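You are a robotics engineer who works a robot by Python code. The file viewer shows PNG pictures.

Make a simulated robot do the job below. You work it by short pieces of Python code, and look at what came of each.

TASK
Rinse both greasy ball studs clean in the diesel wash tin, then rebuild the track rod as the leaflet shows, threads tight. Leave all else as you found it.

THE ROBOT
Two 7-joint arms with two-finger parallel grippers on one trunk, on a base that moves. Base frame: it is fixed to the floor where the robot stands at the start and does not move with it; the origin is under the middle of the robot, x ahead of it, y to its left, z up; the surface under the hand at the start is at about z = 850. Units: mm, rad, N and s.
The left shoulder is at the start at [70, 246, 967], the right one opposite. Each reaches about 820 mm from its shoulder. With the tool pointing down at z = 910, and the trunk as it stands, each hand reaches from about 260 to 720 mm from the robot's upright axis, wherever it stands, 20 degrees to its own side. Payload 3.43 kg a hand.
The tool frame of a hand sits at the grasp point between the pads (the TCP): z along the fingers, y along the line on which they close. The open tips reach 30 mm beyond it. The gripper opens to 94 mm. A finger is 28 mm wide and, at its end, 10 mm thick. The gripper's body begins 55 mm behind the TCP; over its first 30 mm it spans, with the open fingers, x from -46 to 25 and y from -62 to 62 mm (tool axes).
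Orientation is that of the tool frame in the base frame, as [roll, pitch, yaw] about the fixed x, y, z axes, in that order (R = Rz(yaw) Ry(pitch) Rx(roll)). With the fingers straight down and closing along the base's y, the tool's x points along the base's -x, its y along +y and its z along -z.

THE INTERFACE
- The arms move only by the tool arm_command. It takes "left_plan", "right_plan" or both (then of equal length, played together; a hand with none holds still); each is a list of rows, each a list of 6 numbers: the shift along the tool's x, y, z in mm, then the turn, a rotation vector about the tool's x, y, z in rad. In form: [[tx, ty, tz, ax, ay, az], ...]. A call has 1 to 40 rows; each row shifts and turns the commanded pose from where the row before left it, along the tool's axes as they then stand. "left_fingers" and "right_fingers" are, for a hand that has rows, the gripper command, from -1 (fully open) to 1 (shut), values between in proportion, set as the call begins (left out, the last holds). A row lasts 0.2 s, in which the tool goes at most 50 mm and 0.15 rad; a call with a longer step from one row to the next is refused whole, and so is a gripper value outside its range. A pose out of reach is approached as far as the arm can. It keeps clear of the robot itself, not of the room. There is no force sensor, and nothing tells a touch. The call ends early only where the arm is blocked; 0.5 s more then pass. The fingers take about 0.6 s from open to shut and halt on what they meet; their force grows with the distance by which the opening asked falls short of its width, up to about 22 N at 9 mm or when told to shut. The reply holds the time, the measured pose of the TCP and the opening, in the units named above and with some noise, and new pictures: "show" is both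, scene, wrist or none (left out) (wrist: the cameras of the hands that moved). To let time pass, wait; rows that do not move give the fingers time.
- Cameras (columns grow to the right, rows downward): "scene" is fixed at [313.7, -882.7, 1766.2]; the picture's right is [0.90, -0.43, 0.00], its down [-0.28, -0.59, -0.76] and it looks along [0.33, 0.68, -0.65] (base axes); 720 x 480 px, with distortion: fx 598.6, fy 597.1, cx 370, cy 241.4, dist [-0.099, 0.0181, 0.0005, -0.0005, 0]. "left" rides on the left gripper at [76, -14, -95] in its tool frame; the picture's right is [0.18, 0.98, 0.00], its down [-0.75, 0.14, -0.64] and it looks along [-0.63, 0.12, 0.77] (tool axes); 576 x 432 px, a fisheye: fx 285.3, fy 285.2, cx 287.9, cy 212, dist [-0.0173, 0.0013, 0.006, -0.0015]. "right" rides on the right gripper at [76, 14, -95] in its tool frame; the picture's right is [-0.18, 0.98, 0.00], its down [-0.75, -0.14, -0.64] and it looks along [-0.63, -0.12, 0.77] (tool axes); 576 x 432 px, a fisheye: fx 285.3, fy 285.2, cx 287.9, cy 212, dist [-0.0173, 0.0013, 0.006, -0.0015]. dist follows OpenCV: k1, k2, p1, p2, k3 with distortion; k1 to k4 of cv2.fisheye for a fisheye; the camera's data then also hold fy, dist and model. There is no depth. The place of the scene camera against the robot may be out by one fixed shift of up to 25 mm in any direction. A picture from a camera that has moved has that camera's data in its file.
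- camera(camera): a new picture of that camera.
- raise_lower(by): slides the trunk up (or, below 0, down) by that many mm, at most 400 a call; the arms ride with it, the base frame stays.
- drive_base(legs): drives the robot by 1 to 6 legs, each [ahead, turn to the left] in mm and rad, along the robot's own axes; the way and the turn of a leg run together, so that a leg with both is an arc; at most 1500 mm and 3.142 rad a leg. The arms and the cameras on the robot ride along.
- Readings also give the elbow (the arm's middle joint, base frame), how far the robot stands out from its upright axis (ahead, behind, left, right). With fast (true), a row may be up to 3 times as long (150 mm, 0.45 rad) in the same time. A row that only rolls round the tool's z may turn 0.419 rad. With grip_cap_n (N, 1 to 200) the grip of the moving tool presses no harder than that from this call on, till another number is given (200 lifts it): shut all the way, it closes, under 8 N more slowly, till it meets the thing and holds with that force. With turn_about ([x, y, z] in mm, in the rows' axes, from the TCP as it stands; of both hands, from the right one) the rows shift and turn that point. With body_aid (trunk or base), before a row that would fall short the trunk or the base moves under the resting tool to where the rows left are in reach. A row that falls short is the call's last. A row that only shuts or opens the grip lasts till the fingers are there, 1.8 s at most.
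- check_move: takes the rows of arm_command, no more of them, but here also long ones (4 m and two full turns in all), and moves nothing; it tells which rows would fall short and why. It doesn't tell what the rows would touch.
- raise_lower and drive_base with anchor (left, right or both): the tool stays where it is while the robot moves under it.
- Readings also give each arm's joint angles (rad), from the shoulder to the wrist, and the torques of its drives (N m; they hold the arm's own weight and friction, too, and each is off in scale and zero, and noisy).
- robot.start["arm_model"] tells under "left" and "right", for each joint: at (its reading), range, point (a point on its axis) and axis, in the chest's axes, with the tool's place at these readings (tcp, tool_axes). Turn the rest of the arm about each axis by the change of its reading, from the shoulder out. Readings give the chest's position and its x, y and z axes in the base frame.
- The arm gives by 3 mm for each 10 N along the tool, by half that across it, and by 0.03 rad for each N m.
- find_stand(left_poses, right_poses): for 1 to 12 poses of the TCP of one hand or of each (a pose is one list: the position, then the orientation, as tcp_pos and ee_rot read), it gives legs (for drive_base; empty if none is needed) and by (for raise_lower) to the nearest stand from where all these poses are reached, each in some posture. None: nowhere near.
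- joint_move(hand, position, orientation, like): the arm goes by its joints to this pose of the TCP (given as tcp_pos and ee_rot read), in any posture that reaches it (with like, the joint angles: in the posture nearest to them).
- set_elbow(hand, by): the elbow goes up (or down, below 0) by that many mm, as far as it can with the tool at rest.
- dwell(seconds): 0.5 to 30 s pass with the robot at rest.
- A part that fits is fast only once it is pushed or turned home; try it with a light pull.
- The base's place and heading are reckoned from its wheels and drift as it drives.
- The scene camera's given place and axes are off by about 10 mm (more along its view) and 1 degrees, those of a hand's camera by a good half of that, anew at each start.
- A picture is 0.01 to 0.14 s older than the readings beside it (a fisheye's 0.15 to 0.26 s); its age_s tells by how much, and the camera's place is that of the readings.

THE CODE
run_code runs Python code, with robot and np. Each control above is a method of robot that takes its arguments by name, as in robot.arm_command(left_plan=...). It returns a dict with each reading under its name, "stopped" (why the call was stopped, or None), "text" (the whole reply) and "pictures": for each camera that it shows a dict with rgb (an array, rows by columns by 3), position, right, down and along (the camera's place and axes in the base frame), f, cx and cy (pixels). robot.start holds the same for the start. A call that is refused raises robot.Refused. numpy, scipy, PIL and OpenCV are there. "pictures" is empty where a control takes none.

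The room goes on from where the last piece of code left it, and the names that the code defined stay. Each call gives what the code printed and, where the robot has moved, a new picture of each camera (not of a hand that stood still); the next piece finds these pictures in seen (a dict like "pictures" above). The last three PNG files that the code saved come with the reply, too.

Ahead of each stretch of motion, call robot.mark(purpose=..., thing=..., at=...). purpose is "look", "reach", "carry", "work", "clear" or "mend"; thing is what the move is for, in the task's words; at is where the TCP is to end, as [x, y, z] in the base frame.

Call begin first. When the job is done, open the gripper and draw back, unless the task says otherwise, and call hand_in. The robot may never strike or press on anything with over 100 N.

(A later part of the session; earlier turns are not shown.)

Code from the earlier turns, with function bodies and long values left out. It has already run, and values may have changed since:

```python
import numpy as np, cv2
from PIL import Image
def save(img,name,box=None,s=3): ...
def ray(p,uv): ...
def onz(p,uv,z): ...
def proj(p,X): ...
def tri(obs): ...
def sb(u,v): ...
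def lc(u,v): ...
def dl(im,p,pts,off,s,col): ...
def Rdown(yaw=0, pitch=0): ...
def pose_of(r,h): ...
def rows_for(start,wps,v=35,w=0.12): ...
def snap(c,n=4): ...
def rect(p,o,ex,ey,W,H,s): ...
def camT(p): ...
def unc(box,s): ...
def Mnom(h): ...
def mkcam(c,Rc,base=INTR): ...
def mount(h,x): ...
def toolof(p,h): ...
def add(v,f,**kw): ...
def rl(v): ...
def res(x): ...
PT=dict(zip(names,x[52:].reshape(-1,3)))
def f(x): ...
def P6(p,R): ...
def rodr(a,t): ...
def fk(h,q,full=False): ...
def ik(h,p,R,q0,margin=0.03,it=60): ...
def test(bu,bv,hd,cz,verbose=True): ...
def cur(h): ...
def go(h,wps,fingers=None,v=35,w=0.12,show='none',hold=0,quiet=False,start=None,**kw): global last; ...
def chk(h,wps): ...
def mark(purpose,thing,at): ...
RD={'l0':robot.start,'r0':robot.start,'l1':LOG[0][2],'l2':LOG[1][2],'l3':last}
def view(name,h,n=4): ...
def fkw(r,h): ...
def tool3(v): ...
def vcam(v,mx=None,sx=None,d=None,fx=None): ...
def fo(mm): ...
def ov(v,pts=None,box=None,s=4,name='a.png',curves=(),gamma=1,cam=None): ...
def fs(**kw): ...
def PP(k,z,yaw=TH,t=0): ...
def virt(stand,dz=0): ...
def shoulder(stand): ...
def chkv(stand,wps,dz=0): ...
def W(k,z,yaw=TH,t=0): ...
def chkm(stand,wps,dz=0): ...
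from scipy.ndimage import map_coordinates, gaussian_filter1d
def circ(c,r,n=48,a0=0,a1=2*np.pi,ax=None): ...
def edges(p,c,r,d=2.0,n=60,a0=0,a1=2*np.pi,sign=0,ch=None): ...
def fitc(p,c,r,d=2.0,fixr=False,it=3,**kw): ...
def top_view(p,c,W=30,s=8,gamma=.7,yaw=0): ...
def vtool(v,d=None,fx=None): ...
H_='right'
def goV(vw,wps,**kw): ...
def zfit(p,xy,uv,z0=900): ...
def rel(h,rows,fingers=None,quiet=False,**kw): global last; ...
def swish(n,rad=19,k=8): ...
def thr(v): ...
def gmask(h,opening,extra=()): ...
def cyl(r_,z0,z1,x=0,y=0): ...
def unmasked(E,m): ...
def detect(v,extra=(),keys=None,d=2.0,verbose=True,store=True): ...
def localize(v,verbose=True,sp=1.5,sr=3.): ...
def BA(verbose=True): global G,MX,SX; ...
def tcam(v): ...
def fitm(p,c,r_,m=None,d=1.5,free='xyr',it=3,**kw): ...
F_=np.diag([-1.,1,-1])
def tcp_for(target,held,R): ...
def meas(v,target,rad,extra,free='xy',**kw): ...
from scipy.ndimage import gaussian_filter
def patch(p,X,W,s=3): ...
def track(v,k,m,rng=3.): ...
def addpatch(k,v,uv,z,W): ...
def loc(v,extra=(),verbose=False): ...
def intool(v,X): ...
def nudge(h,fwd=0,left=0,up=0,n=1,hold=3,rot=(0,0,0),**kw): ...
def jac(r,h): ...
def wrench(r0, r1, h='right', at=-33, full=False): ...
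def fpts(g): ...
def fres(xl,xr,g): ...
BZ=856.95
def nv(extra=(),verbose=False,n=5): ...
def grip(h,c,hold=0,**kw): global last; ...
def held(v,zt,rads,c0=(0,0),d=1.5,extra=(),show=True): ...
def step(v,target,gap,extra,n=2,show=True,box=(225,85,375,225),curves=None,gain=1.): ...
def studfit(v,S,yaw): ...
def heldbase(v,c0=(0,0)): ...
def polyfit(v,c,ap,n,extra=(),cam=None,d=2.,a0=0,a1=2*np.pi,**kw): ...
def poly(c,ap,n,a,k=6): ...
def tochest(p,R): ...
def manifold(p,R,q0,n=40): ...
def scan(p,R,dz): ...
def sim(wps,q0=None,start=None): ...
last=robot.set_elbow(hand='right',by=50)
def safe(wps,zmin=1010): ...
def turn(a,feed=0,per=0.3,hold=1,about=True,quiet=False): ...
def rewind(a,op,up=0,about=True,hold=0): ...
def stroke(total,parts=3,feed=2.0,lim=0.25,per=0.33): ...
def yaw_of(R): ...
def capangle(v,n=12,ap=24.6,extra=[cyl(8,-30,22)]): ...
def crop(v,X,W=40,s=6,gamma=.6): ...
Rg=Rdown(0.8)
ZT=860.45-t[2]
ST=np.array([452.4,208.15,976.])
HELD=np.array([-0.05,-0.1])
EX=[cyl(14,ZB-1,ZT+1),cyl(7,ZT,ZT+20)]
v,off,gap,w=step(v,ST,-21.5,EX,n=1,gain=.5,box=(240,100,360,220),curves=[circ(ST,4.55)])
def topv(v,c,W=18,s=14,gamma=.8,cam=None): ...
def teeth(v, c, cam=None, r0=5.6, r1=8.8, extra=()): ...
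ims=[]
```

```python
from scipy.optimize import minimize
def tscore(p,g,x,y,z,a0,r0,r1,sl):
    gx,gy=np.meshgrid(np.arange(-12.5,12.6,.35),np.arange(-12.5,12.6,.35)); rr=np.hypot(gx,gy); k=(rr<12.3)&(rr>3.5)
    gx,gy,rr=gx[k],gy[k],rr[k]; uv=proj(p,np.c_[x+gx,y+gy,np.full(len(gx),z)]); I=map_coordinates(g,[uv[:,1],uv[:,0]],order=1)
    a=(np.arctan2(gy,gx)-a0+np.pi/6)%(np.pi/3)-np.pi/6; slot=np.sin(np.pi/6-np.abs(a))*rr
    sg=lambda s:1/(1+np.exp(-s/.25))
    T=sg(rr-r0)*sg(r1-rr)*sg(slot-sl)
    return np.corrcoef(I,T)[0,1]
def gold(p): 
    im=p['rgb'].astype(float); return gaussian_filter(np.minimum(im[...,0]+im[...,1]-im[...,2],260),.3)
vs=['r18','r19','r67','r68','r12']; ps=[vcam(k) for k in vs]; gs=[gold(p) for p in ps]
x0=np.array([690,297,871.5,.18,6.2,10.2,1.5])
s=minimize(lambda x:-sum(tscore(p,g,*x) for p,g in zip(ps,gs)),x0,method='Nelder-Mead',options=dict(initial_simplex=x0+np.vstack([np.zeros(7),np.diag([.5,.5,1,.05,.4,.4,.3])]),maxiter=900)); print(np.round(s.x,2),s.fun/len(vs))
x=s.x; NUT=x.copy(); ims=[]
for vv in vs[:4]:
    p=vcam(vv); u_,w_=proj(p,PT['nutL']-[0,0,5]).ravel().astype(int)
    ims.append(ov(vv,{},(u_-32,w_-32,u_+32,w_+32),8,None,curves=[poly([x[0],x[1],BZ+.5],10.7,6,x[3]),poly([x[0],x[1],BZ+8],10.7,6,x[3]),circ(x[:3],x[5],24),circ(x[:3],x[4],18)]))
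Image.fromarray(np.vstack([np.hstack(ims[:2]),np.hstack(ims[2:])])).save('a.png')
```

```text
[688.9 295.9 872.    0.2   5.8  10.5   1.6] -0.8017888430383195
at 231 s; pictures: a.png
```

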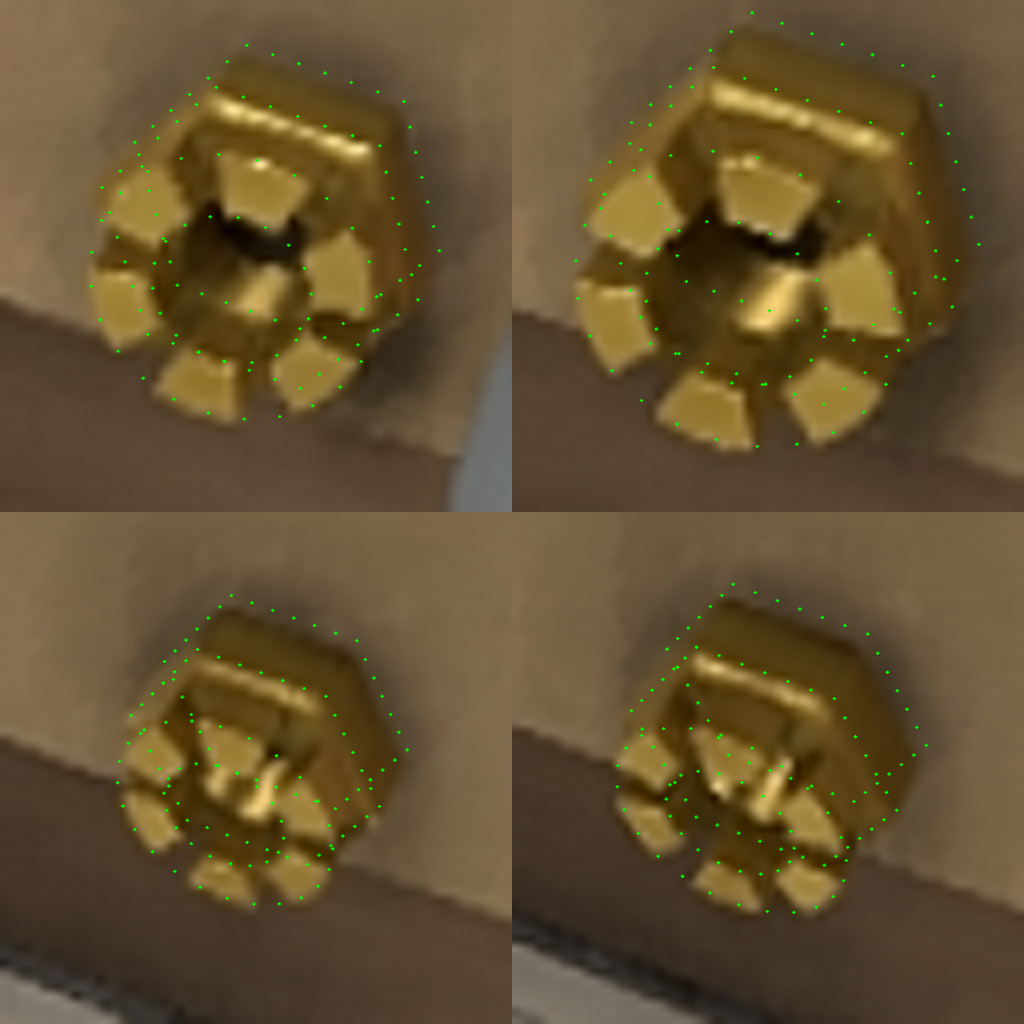

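```python
PT['nutL']=NUT[:3].copy(); N=PT['nutL']; print(NUT[3])
yn=NUT[3]-np.pi/2+2*np.pi/3; Rn=Rdown(yn); print(yn)
wps=[([452.5,208.2,1000],Rg,12),([474,226,1004],Rg),([600,268,975],Rn),([N[0]-8,N[1]-3,922],Rn),([N[0],N[1],909],Rn,14)]
safe(wps)
mark('clear','left washer',wps[1][0])
rel(H_,[[0,0,-2,0,0,0]],fingers=fo(36),quiet=True)
go(H_,wps[:2],quiet=True)
mark('reach','left castle nut',[N[0],N[1],891.2])
go(H_,wps[2:],fingers=fo(34),hold=3,start=(np.array(wps[1][0],float),Rg))
v=nv(verbose=True)
def nutfit(p,c,a0=None,free='xya'):
    g=gold(p); best=None
    for a in ([a0] if a0 is not None else np.arange(4)*np.pi/12):
        x0=np.array([c[0],c[1],a])
        s=minimize(lambda x:-tscore(p,g,x[0],x[1],c[2],x[2],*NUT[4:]),x0,method='Nelder-Mead',options=dict(initial_simplex=x0+np.vstack([np.zeros(3),np.diag([.6,.6,.1])]),xatol=.003))
        if best is None or s.fun<best.fun: best=s
    best.x[2]%=np.pi/3; print(' nut',np.round(best.x,3).tolist(),'ncc %.2f'%-best.fun); return best.x
x=nutfit(vcam(v),N,NUT[3]); print(intool(v,np.r_[x[:2],N[2]]),yaw_of(vtool(v)[1]))
ov(v,{},(245,100,355,210),9,curves=[circ(np.r_[x[:2],N[2]],10.5),poly([x[0],x[1],BZ+.5],10,6,x[2])])
```

```text
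0.18160372576948886
0.7052025013677876
every row is in reach | elbow min z 1175 [1.94, 0.8, 0.84, 1.08, -0.66, -1.55, 0.91]
right t 235.1 pos [686.8 296.7 908.8] err [-2.1  0.8 -0.2] roterr [-1.9 -0.3  1.4] open 34.3 q [1.953, 0.801, 0.82, 1.105, -0.658, -1.539, 0.916]
whiteR d [-0.  0.] r [7.95, 15.41] e 0.11 120 
r83 loc [ 0.2 -0.   0.1 -0.1 -0.   0.1] rms px 0.00 ['whiteR'] tool [686.3 296.8 909.3] lean [ 0.1 -1. ]
 nut [689.098, 296.205, 0.169] ncc 0.79
[  1.8  -2.3 -37.3] 0.7063538104417064
at 235 s; pictures: scene, right, a.png
```

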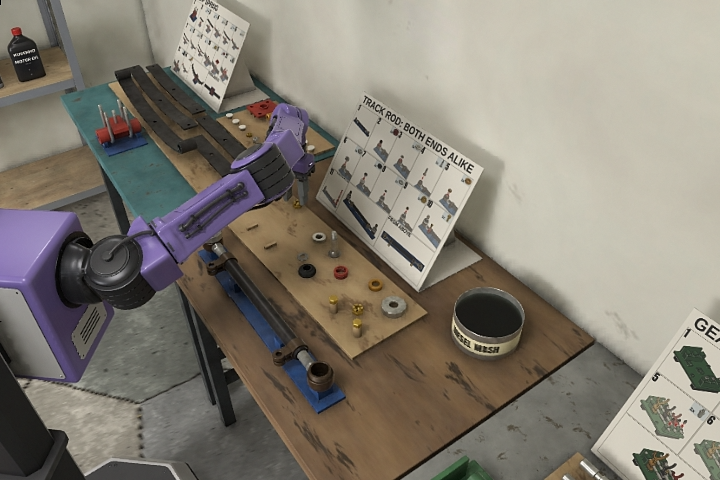

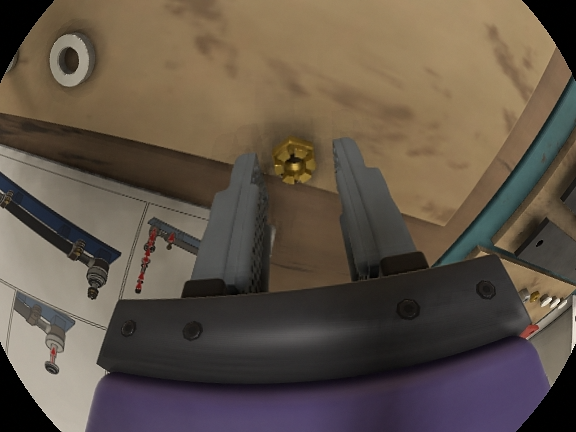

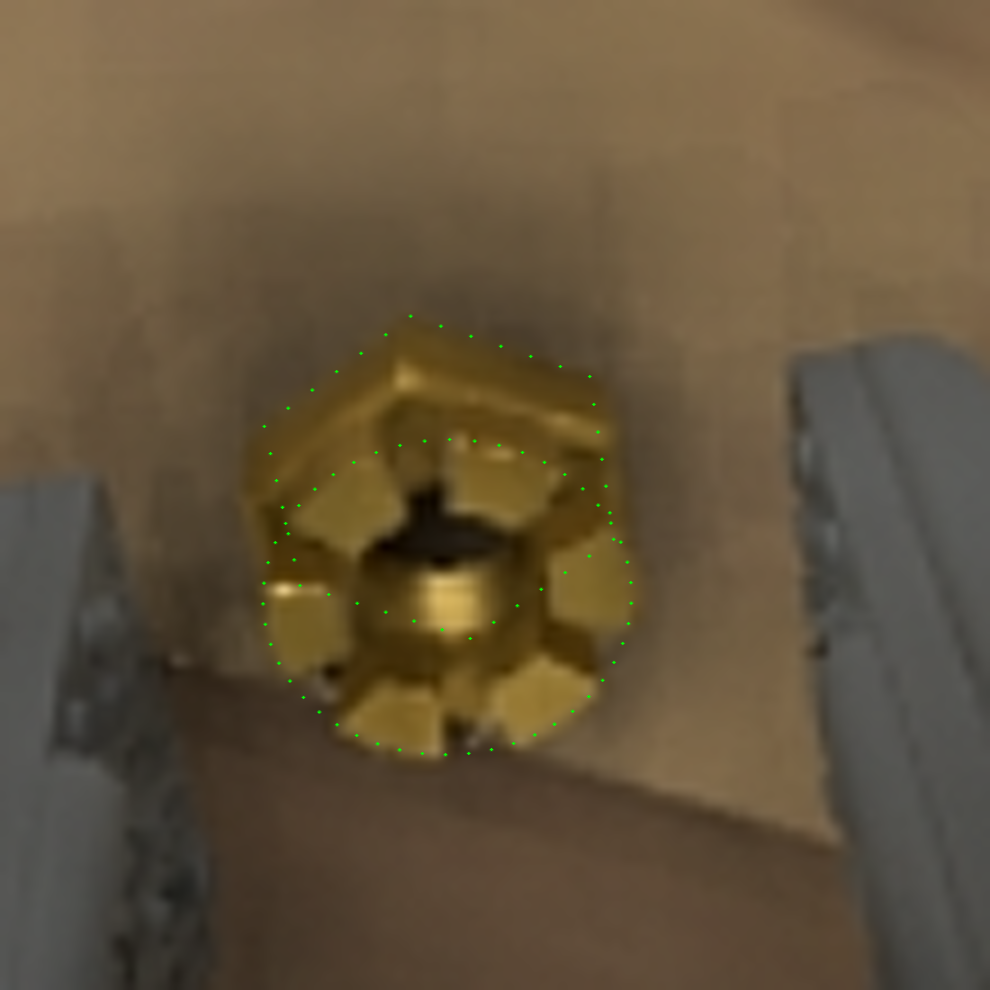

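```python
t,R=vtool(v); tgt=np.r_[t[:2]+.85*(x[:2]-t[:2]),891.2]; Rn=Rdown(0.698)
goV(v,[(tgt,Rn,9)],fingers=fo(31),hold=1)
grip(H_,1,hold=2)
v=nv([cyl(14,-36,-17)]); t,R=vtool(v); print(t)
ZT=872.0-t[2]; ZB=BZ-t[2]
x=nutfit(tcam(v),[0,0,ZT],np.pi/6); HELD=x[:2].copy(); print(HELD,ZT,ZB)
ov(v,{},(245,110,355,220),9,curves=[circ(np.r_[HELD,ZT],10.5),poly([x[0],x[1],ZB+.5],10.7,6,x[2])],cam=tcam(v))
```

```text
right t 236.3 pos [688.9 296.7 889.6] err [ 0.2  0.4 -1.6] roterr [-0.6 -1.8  0.6] open 31.5 q [1.913, 0.791, 0.813, 1.08, -0.667, -1.496, 0.894]
open 24.7 [688.9, 296.8, 889.4] None
r84 loc [ 0.2  0.2 -0.   0.  -0.   0.1] rms px 0.00 ['whiteR'] tool [689.5 296.4 890.3] lean [ 0.7 -1. ]
[689.5 296.4 890.3]
 nut [-0.728, -0.026, 0.531] ncc 0.77
[-0.7 -0. ] -18.28624410924317 -33.336244109243125
at 237 s; pictures: scene, right, a.png
```

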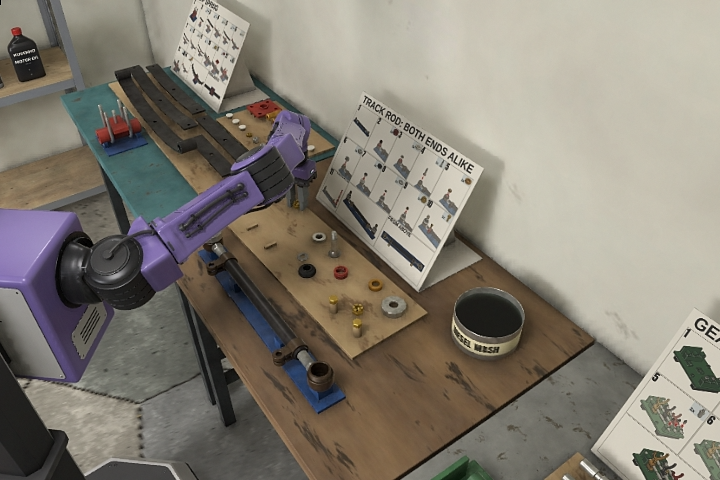

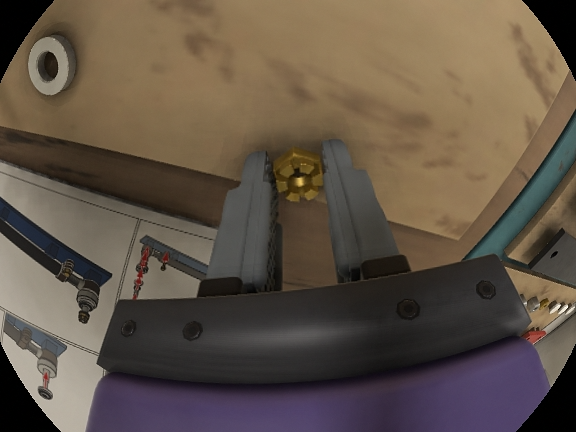

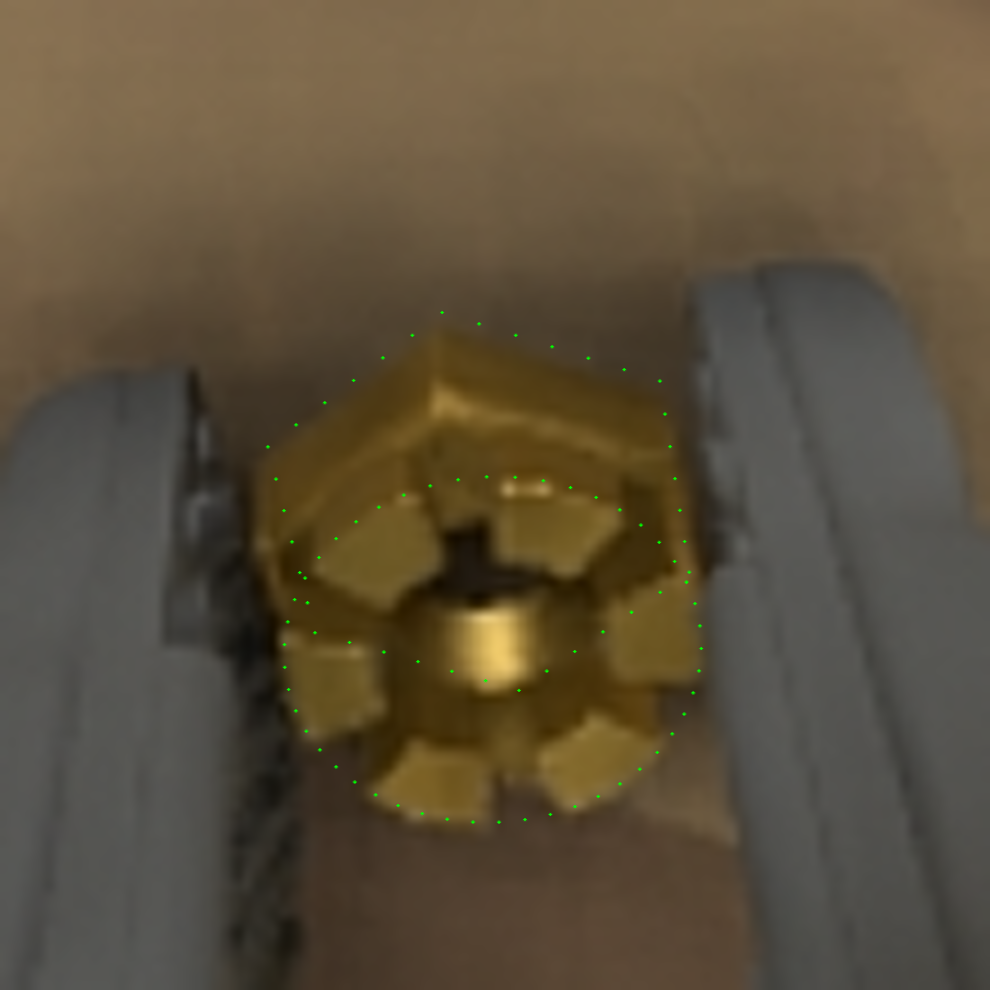

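```python
ZT=-18.0; ZB=-33.05; x=nutfit(tcam(v),[0,0,ZT],np.pi/6); HELD=x[:2].copy()
YW=5.35; Rw=Rdown(YW)
p1=tcp_for(ST+[0,0,26],[HELD[0],HELD[1],ZB],Rw)
wps=[([686,295,925],Rdown(.72),18),([640,278,1010],Rdown(1.3)),([560,248,1040],Rdown(2.7)),([490,222,1042],Rdown(4.1)),(p1,Rw)]
safe(wps)
mark('carry','left castle nut',tcp_for(ST-[0,0,3],[HELD[0],HELD[1],ZB],Rw))
goV(v,wps,hold=3,w=.145)
EX=[cyl(14,ZB-1,ZT+1)]
v=nv(EX,True); x=nutfit(tcam(v),np.r_[HELD,ZT],np.pi/6); print(intool(v,ST))
ov(v,{},(240,70,360,210),9,gamma=.8,curves=[circ(ST,4.55),circ(np.r_[ST[:2],960.4],12.8)])
```

```text
nut [-0.92, -0.004, 0.532] ncc 0.77
every row is in reach | elbow min z 1158 [1.91, 1.23, 1.53, 2.13, -0.56, -2.18, -2.63]
right t 244.9 pos [ 453.3  207.5 1034.8] err [ 0.3  0.1 -0.2] roterr [ 0.1  3.3 -1.4] open 24.7 q [1.897, 1.232, 1.555, 2.124, -0.548, -2.19, -2.627]
whiteR d [0. 0.] r [7.88, 15.49] e 0.13 110 
kPFL ncc 0.67 [ 0.5 -0.3]
k2 ncc 0.97 [ 0.1 -0.1]
k3 ncc 0.87 [-0.3  0.9]
k4 ncc 0.69 None
kPFL2 ncc 0.95 [ 0.1 -0.4]
kPBL2 ncc 0.96 [-0.1  0.1]
r85 loc [ 0.9  0.9 -0.1  0.7 -0.6 -0.7] rms px 0.33 ['whiteR', 'k2', 'k3', 'kPFL2', 'kPBL2'] tool [ 454.5  208.7 1035.1] lean [-3.5  1.6]
 nut [-0.731, -0.092, 0.521] ncc 0.59
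[ -0.6  -1.9 -59.1]
at 245 s; pictures: scene, right, a.png
```

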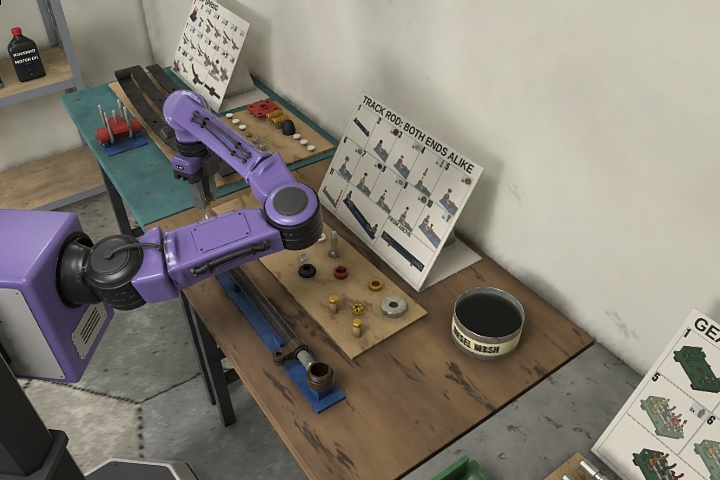

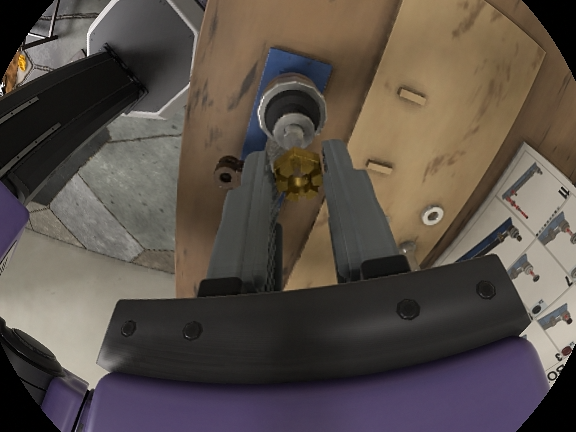

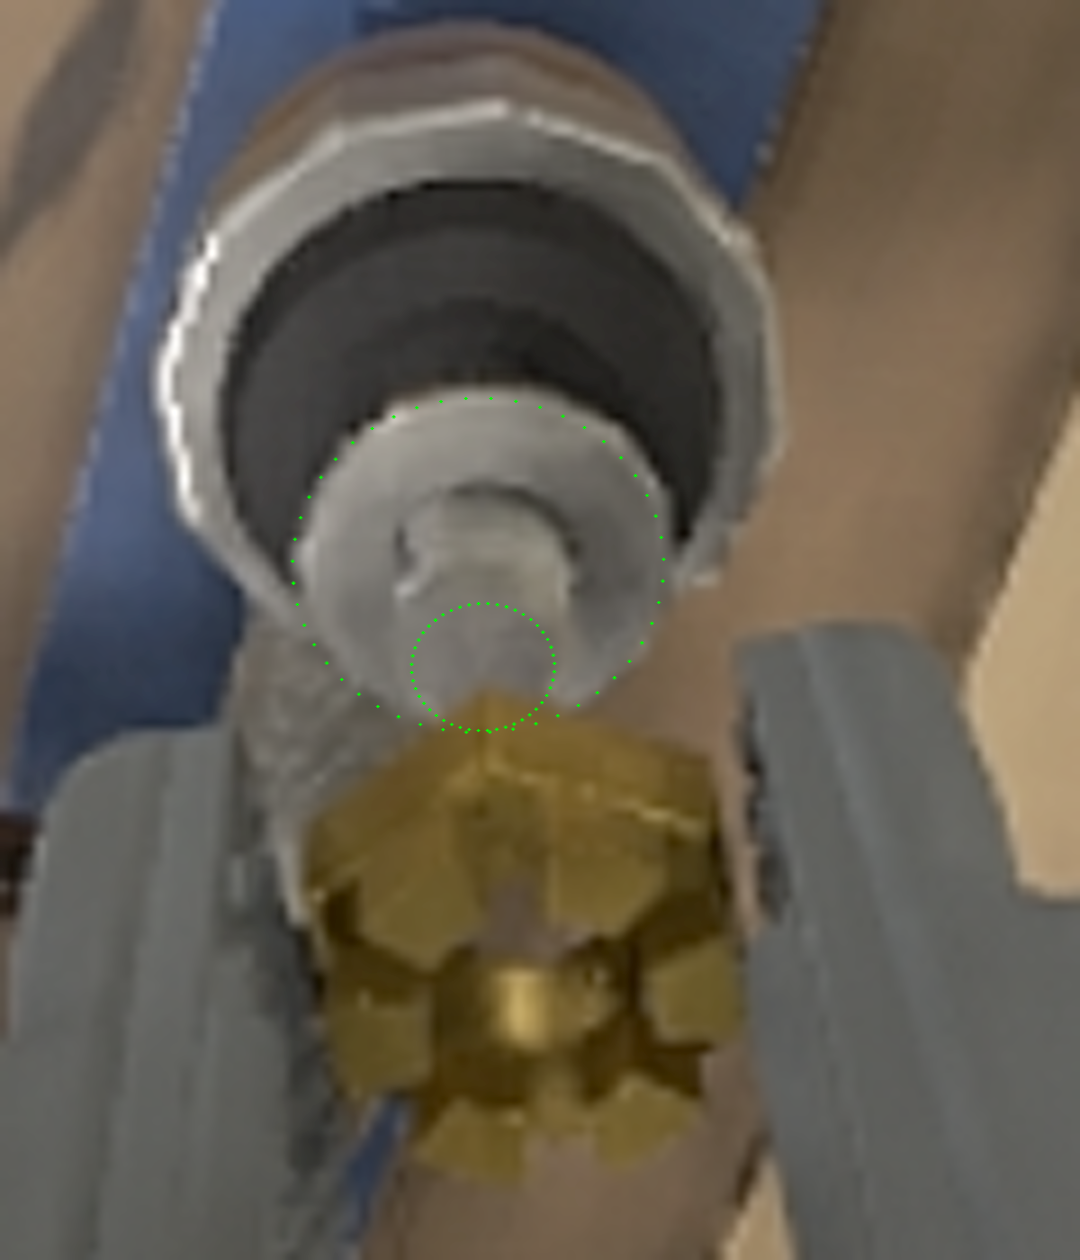

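```python
def bootaxis(v,S,z=929.5,r=19.6,extra=(),verbose=True):
    p=vcam(v); t,R=vtool(v); y=yaw_of(R); m=gmask(H_,RD[v][H_+'_opening'],extra)
    x,e,E=fitm(p,[S[0],S[1],z],r,m,d=2,free='xy',a0=y+np.pi-1.45,a1=y+np.pi+1.45,sign=1)
    d=F_@R.T@np.r_[x[:2]-S[:2],0]
    if verbose: print(v,'boot',np.round(x[:2],2).tolist(),'e %.2f'%e,len(E),'rel fwd,left',np.round(d[:2],2).tolist())
    return x[:2],d[:2]
for vv in ['r78','r79','r80','r81','r82','r85']: bootaxis(vv,ST)
p=vcam(v); y=YW
x,e,E=fitm(p,np.r_[ST[:2],960.4],12.8,None,d=1.5,free='xyr',a0=y+np.pi-1.3,a1=y+np.pi+1.3); print(x,e)
x,e,E=fitm(p,np.r_[ST[:2],960.4],6.45,None,d=1.,free='xy',a0=y+np.pi-1.6,a1=y+np.pi+1.6); print(x,e)
print(last['right_elbow'])
```

```text
r78 boot [451.89, 208.01] e 0.10 60 rel fwd,left [-0.45, 0.27]
r79 boot [452.15, 207.89] e 0.10 60 rel fwd,left [-0.37, 0.0]
r80 boot [452.07, 207.97] e 0.10 60 rel fwd,left [-0.36, 0.11]
r81 boot [452.16, 207.92] e 0.10 60 rel fwd,left [-0.34, 0.02]
r82 boot [451.94, 207.85] e 0.10 60 rel fwd,left [-0.53, 0.13]
r85 boot [452.1, 208.63] e 0.11 57 rel fwd,left [-0.56, 0.04]
[452.9 209.1 960.4  12.9] 0.09416597044121655
[453.  208.7 960.4   6.5] 0.16238670027419255
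[547.8, -106.3, 1156.3]
at 245 s; pictures: none, as the robot has not moved
```

```python
HELD=np.array([-0.8,-0.05])
BB=np.array([-0.41,0.1])
def axq(v,S,extra=()):
    xy,d=bootaxis(v,S,extra=extra,verbose=False); q=intool(v,S); q[:2]+=d-BB
    print('  by boot: offset',np.round(q[:2]-HELD,2).tolist(),'gap %.1f'%(ZB-q[2])); return q
def step2(v,S,gap,extra,gain=.75,n=2,box=(240,90,360,220),fn=None):
    fn=fn or axq
    q=fn(v,S,extra); r0=last
    nudge(H_,gain*(q[0]-HELD[0]),gain*(q[1]-HELD[1]),q[2]-ZB+gap,n=n,quiet=True); wrench(r0,last,at=ZB)
    v=nv(extra); q=intool(v,S); print('  offset fwd,left',np.round(q[:2]-HELD,2).tolist(),'gap %.1f'%(ZB-q[2])); q=fn(v,S,extra)
    ov(v,{},box,8,gamma=.7); return v,q
v,q=step2(v,ST,1.5,EX,gain=.8)
```

```text
by boot: offset [0.09, -1.93] gap 26.0
F [-0.7, 1.6, 1.5] M [-0.54, -0.39, -0.06] res [0.14, -0.11, -0.08, -0.06, 0.01, -0.01, 0.0]
r86 loc [ 0.3  0.2 -1.1  0.2  0.6 -1. ] rms px 0.28 ['whiteR', 'k2', 'k3', 'kPFL2', 'kPBL2'] tool [ 453.5  206.8 1010.8] lean [-3.3  2.6]
  offset fwd,left [-0.81, -0.04] gap 1.7
  by boot: offset [-0.98, -0.13] gap 1.7
at 246 s; pictures: scene, right, a.png
```

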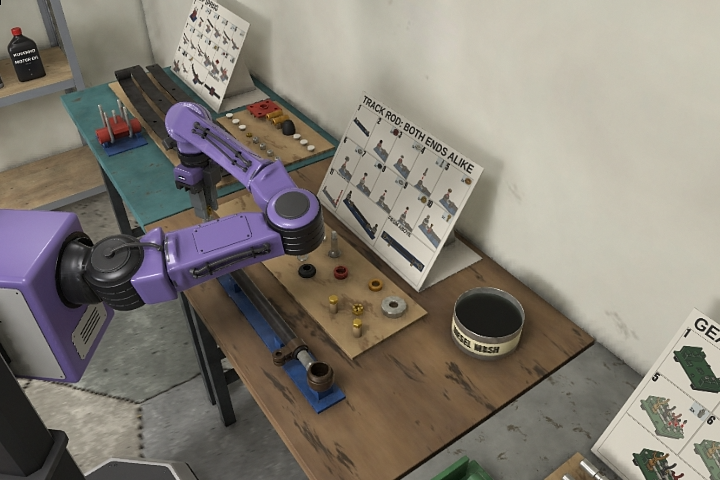

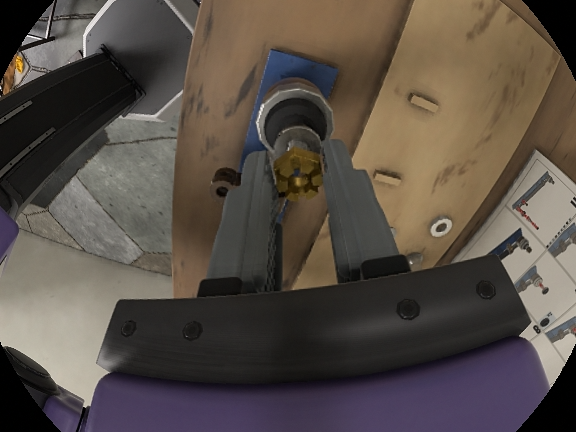

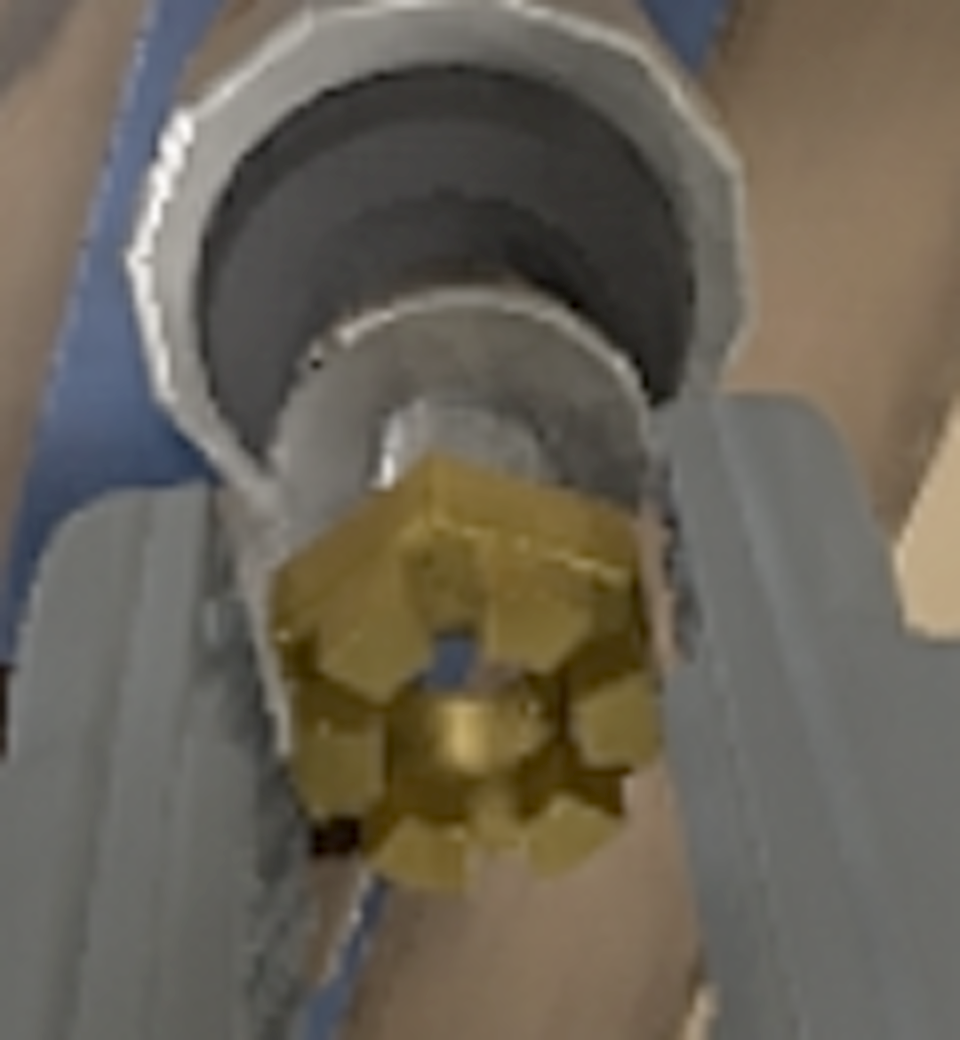

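```python
rfree=last
v,q=step2(v,ST,-4.5,EX,gain=.7,n=3); x=nutfit(tcam(v),np.r_[HELD,ZT],np.pi/6)
```

```text
by boot: offset [-0.98, -0.13] gap 1.7
F [-1.4, 1.4, -1.0] M [-0.09, -0.0, 0.04] res [-0.01, -0.01, 0.0, -0.01, 0.0, -0.0, -0.0]
r87 loc [ 0.3  0.3 -0.8  0.   0.5 -1.1] rms px 0.15 ['whiteR', 'k2', 'k3', 'kPFL2', 'kPBL2'] tool [ 453.   207.5 1004. ] lean [-3.4  2.9]
  offset fwd,left [0.0, -0.03] gap -5.1
  by boot: offset [-0.11, -0.27] gap -5.1
 nut [-0.793, -0.175, 0.514] ncc 0.55
at 247 s; pictures: scene, right, a.png
```

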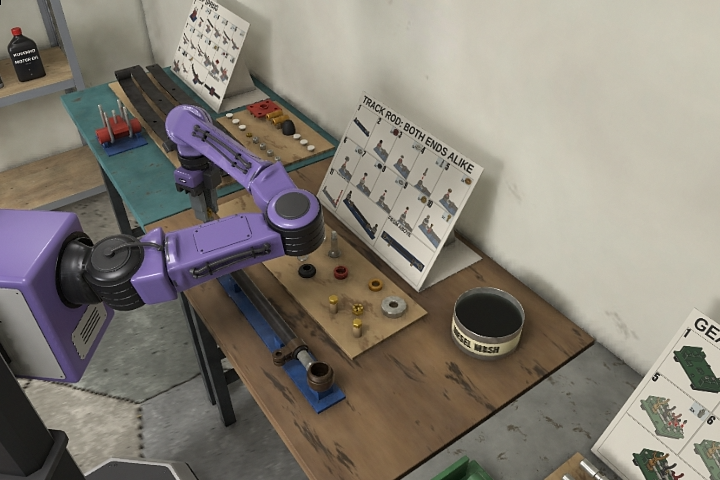

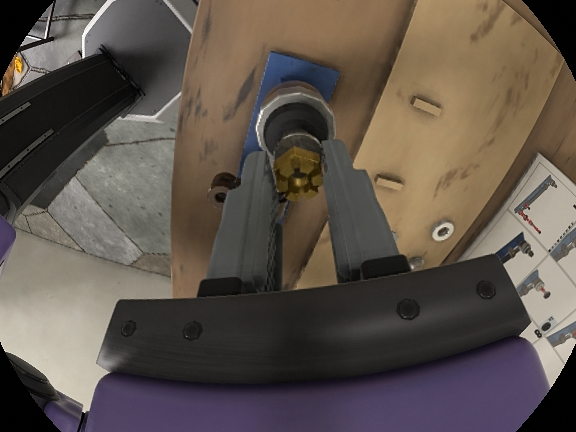

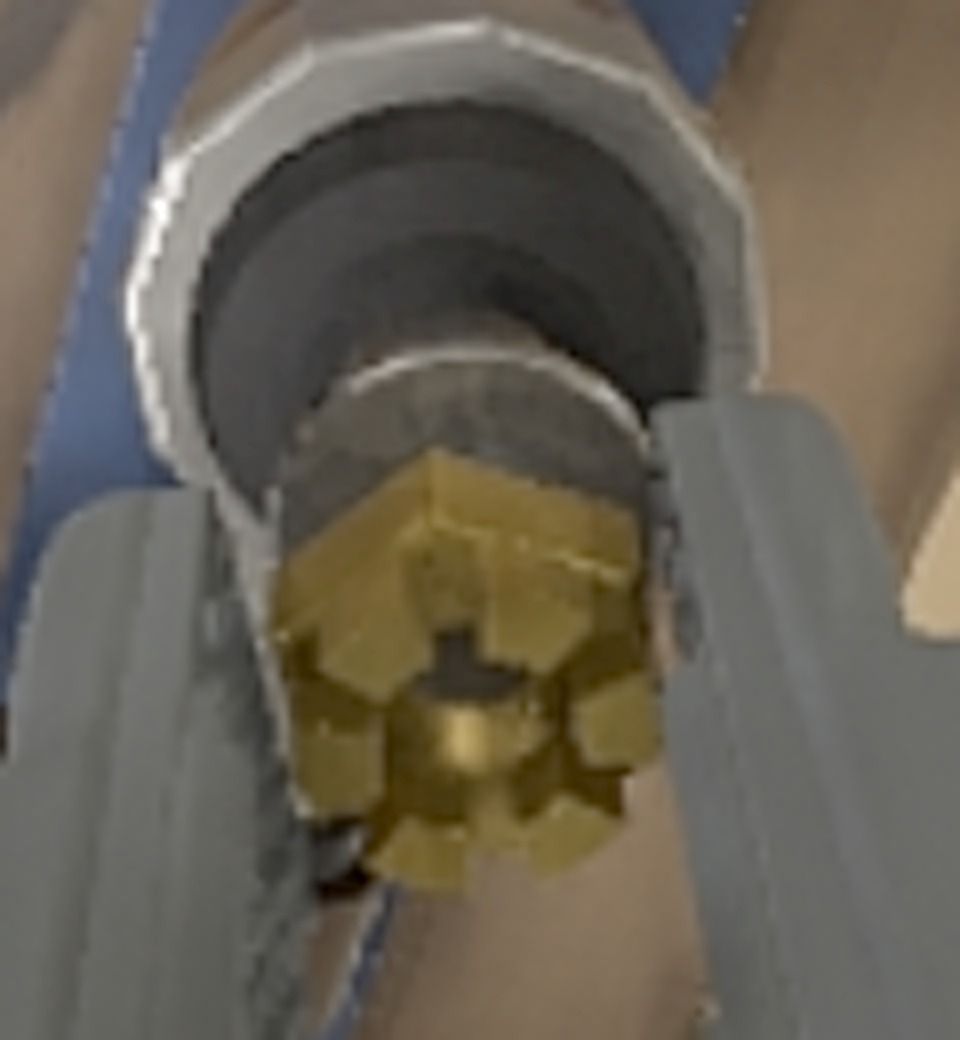

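```python
v,q=step2(v,ST,-9.0,EX,gain=.4,n=2); x=nutfit(tcam(v),np.r_[HELD,ZT],np.pi/6)
```

```text
by boot: offset [-0.11, -0.27] gap -5.1
F [-1.8, 3.0, 0.5] M [-0.39, -0.29, -0.04] res [0.16, -0.09, -0.08, -0.04, 0.01, -0.0, 0.0]
r88 loc [ 0.3  0.3 -0.5 -0.  -0.  -0.2] rms px 0.16 ['k2', 'k3', 'kPFL2', 'kPBL2'] tool [ 452.8  207.9 1000. ] lean [-2.   3.3]
  offset fwd,left [0.45, -0.09] gap -9.1
  by boot: offset [0.23, -0.3] gap -9.1
 nut [-1.128, -0.232, 0.518] ncc 0.57
at 248 s; pictures: scene, right, a.png
```

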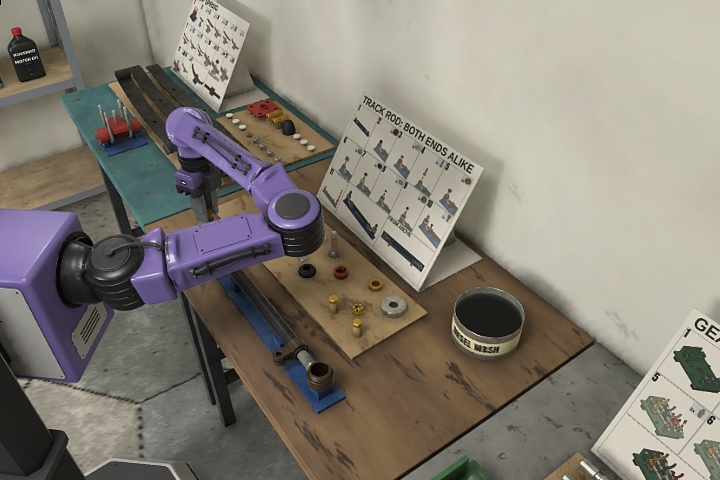

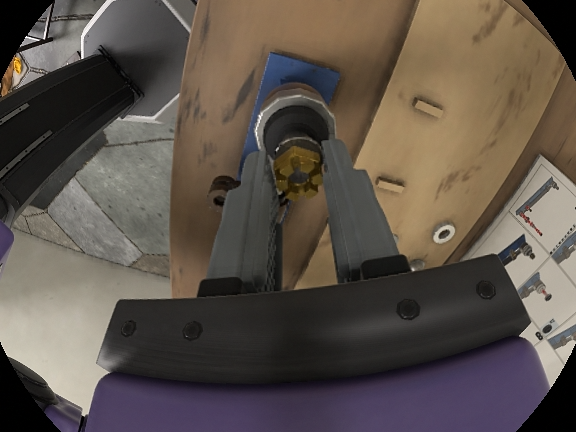

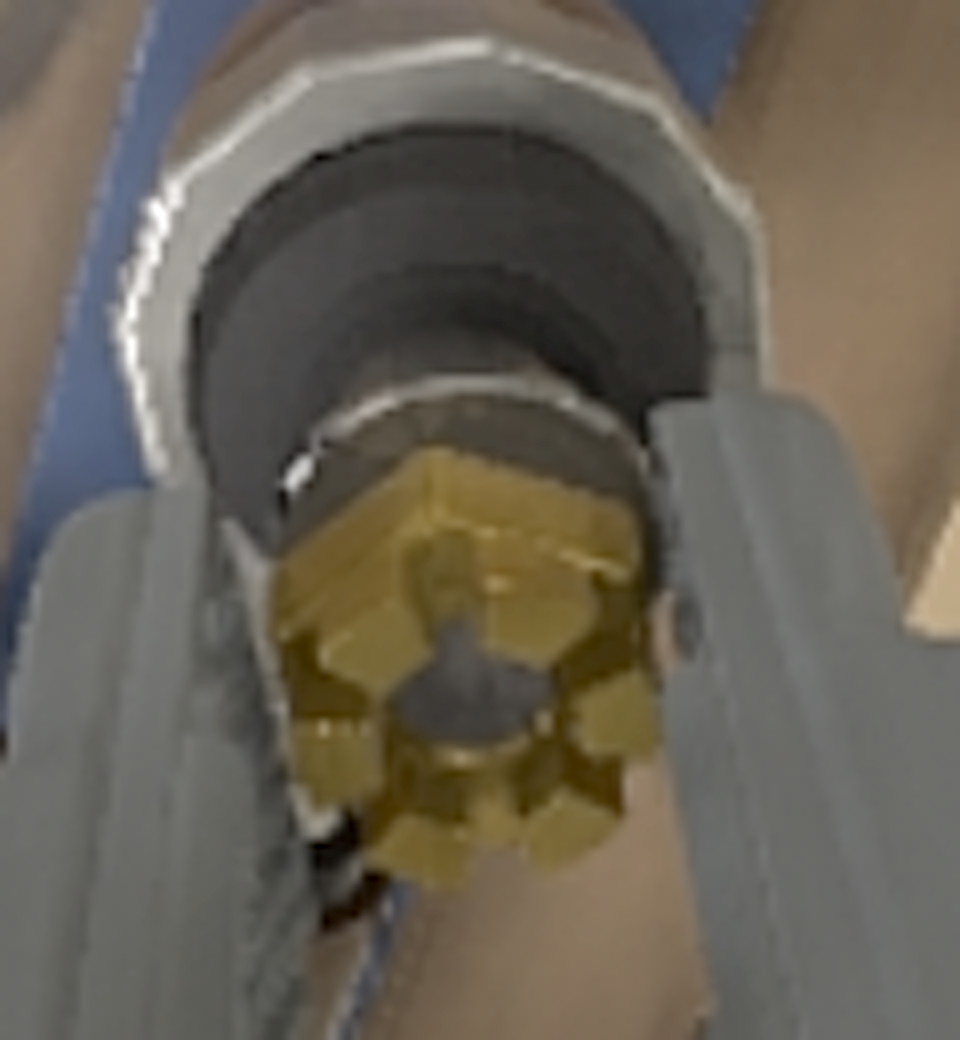

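```python
mark('work','left castle nut',[452.6,208,994])
nudge(H_,0,0,-3,n=1,quiet=True); wrench(rfree,last,at=ZB)
v=nv(EX); q=axq(v,ST,EX); x=nutfit(tcam(v),np.r_[HELD,ZT],np.pi/6); print(last['right_joint angles'],last['right_elbow'])
```

```text
F [-1.7, 4.5, 4.7] M [-0.13, 0.15, 0.04] res [0.11, 0.02, -0.05, -0.01, 0.0, 0.01, -0.0]
r89 loc [ 0.3  0.4 -0.4  0.3  0.5 -1. ] rms px 0.14 ['whiteR', 'k2', 'k3', 'kPFL2', 'kPBL2'] tool [452.8 207.9 999.9] lean [-2.1  3.3]
  by boot: offset [0.23, -0.31] gap -9.1
 nut [-1.141, -0.218, 0.517] ncc 0.55
[1.824, 1.258, 1.532, 2.168, -0.682, -2.086, -2.684] [553.3, -113.0, 1143.1]
at 249 s; pictures: scene
```

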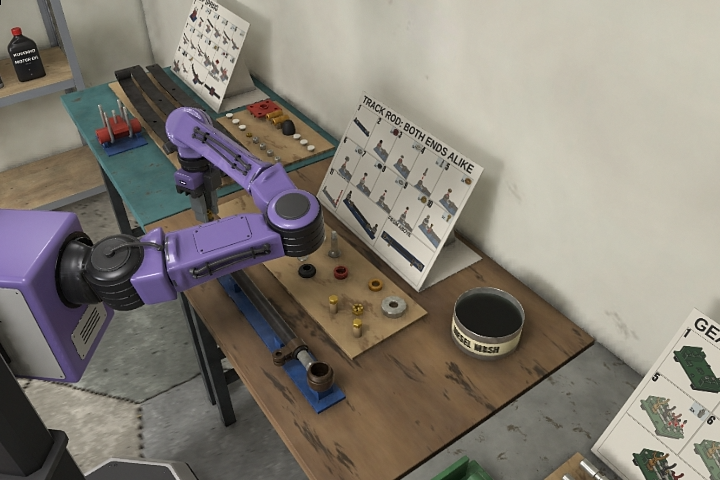

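```python
HELD=np.array([-0.7,-0.2])
tight=stroke(5.45,parts=3,feed=0.8,lim=0.25)
v=nv(EX); q=axq(v,ST,EX); x=nutfit(tcam(v),np.r_[HELD,ZT]); print(tight,last['right_joint angles'],last['right_elbow'])
ov(v,{},(240,90,360,220),8,gamma=.7)
```

```text
t 251.3 q7 -0.92 tau7 0.0 z 998.5 1000.0 xy [450.4 207.6] open 24.7 F [-2.5, -0.9, 6.7] M [-0.49, 0.12, 0.04] res [0.53, 0.07, -0.24, 0.03, -0.01, 0.02, -0.0]
t 253.0 q7 0.82 tau7 0.01 z 998.9 999.0 xy [451.8 208.7] open 24.7 F [-4.4, -2.6, 4.8] M [-0.22, -1.66, 0.05] res [-0.29, 0.44, 0.18, 0.13, -0.03, 0.01, -0.0]
t 254.6 q7 2.54 tau7 0.0 z 998.6 998.5 xy [452.5 207.1] open 24.7 F [3.2, -9.2, 5.3] M [2.49, 0.35, 0.04] res [-0.61, 0.95, 0.39, 0.19, -0.04, -0.01, 0.0]
r90 loc [ 1.   0.6  0.5 -1.   0.8 25.3] rms px 0.22 ['clampL', 'kPFL', 'k1', 'k2', 'k3', 'kPFL2'] tool [453.  208.3 998.5] lean [-1.5  2.8]
  by boot: offset [0.08, -0.1] gap -10.5
 nut [-0.978, -0.215, 0.54] ncc 0.38
False [2.485, 1.152, 0.805, 2.169, -0.695, -1.766, 2.545] [535.2, -118.5, 1215.7]
at 255 s; pictures: scene, right, a.png
```

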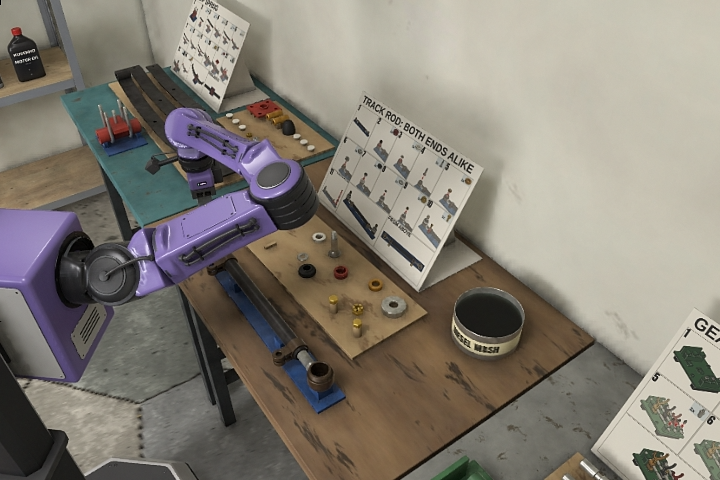

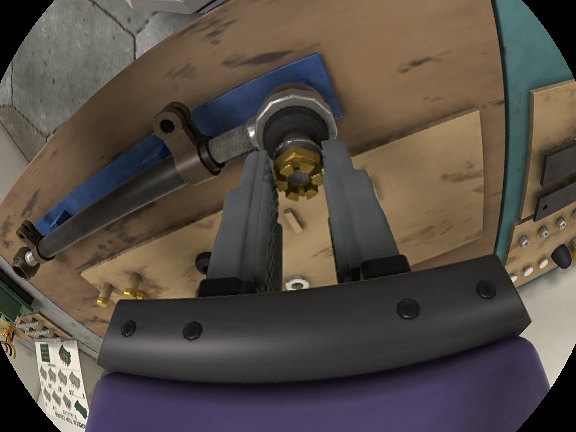

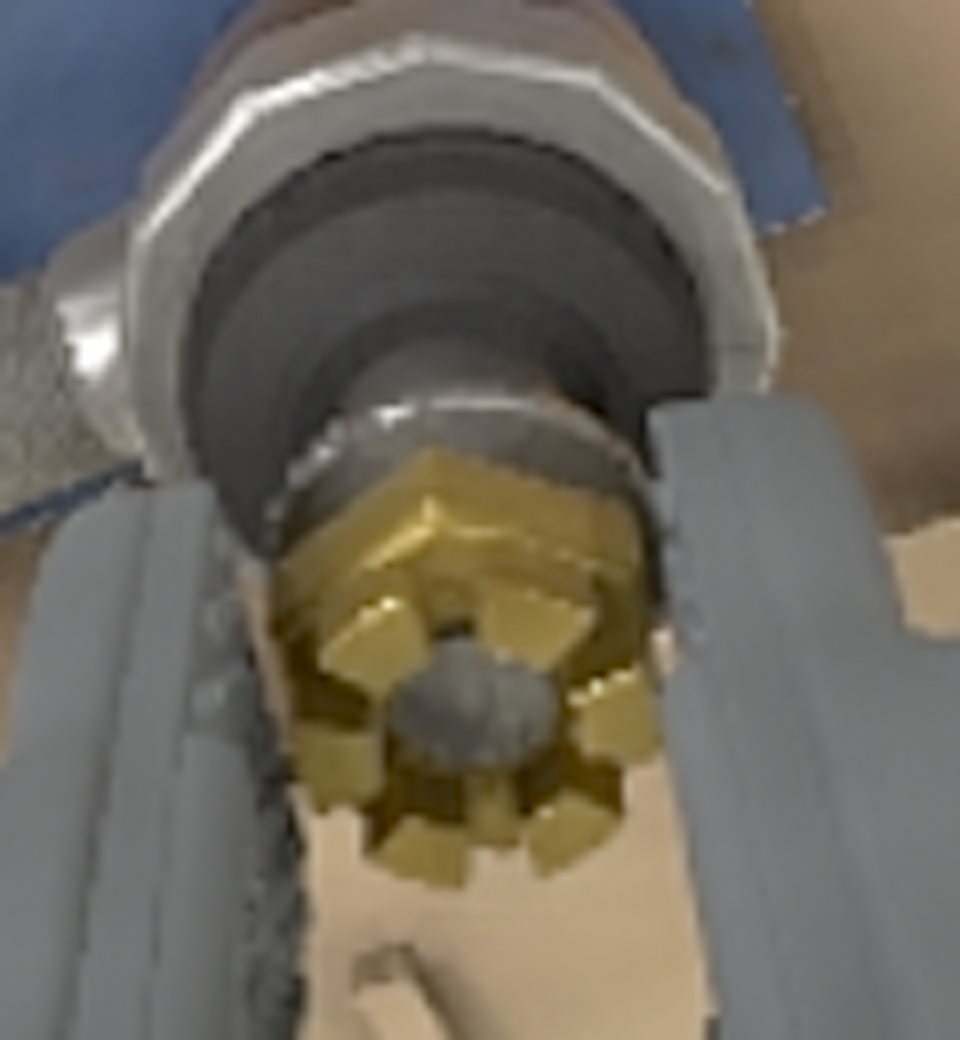

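```python
def cyc(a,op,up,feed,parts=2,lim=.22):
    rewind(a,op,up); grip(H_,1); return stroke(a,parts=parts,feed=feed,lim=lim)
tight=cyc(5*np.pi/3,35,2.6,1.3)
if not tight: tight=cyc(5*np.pi/3,35,0.3,1.5)
v=nv(EX); q=axq(v,ST,EX); x=nutfit(tcam(v),np.r_[HELD,ZT-1]); print(tight,last['right_joint angles'],last['right_elbow'])
ov(v,{},(240,90,360,220),8,gamma=.7)
```

```text
rewound q [1.827, 1.253, 1.527, 2.169, -0.679, -2.089, -2.466] elbow [549.7, -110.8, 1144.2] [452.0, 207.2, 1000.6] 35.7
open 24.6 [452.7, 207.2, 999.9] None
t 260.9 q7 0.07 tau7 0.03 z 1000.0 999.5 xy [450.8 209.4] open 24.6 F [-3.0, -2.7, 3.1] M [-0.42, -0.9, 0.07] res [-0.29, 0.25, 0.15, 0.04, -0.01, 0.01, -0.0]
t 263.1 q7 2.56 tau7 0.02 z 998.6 998.0 xy [452.6 208. ] open 24.6 F [2.7, -10.1, 2.6] M [3.02, 0.19, 0.07] res [-0.13, 0.86, 0.17, 0.24, -0.05, 0.01, 0.0]
rewound q [1.834, 1.26, 1.515, 2.171, -0.686, -2.073, -2.482] elbow [548.4, -114.1, 1144.0] [451.5, 206.8, 997.2] 35.2
open 24.3 [452.0, 207.0, 997.2] None
t 270.2 q7 0.06 tau7 0.01 z 997.0 997.4 xy [450.6 209.2] open 24.3 F [-1.4, -4.2, -0.6] M [-0.75, -0.7, 0.05] res [-0.38, 0.28, 0.2, 0.07, -0.02, 0.0, -0.0]
t 272.4 q7 2.57 tau7 0.0 z 996.6 997.5 xy [453.4 207.3] open 24.3 F [5.3, -6.7, -2.6] M [2.6, 0.05, 0.05] res [-0.89, 0.99, 0.53, 0.21, -0.05, -0.02, 0.01]
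r91 loc [ 0.3  0.6 -0.8 -1.   0.1 19.8] rms px 0.16 ['kPFL', 'k1', 'k2', 'k3'] tool [454.1 208.  996. ] lean [-1.4  3. ]
  by boot: offset [-1.05, -0.03] gap -13.0
 nut [-2.001, -0.376, 0.483] ncc 0.33
False [2.438, 1.169, 0.85, 2.173, -0.709, -1.785, 2.569] [533.3, -118.5, 1203.2]
at 272 s; pictures: scene, a.png
```

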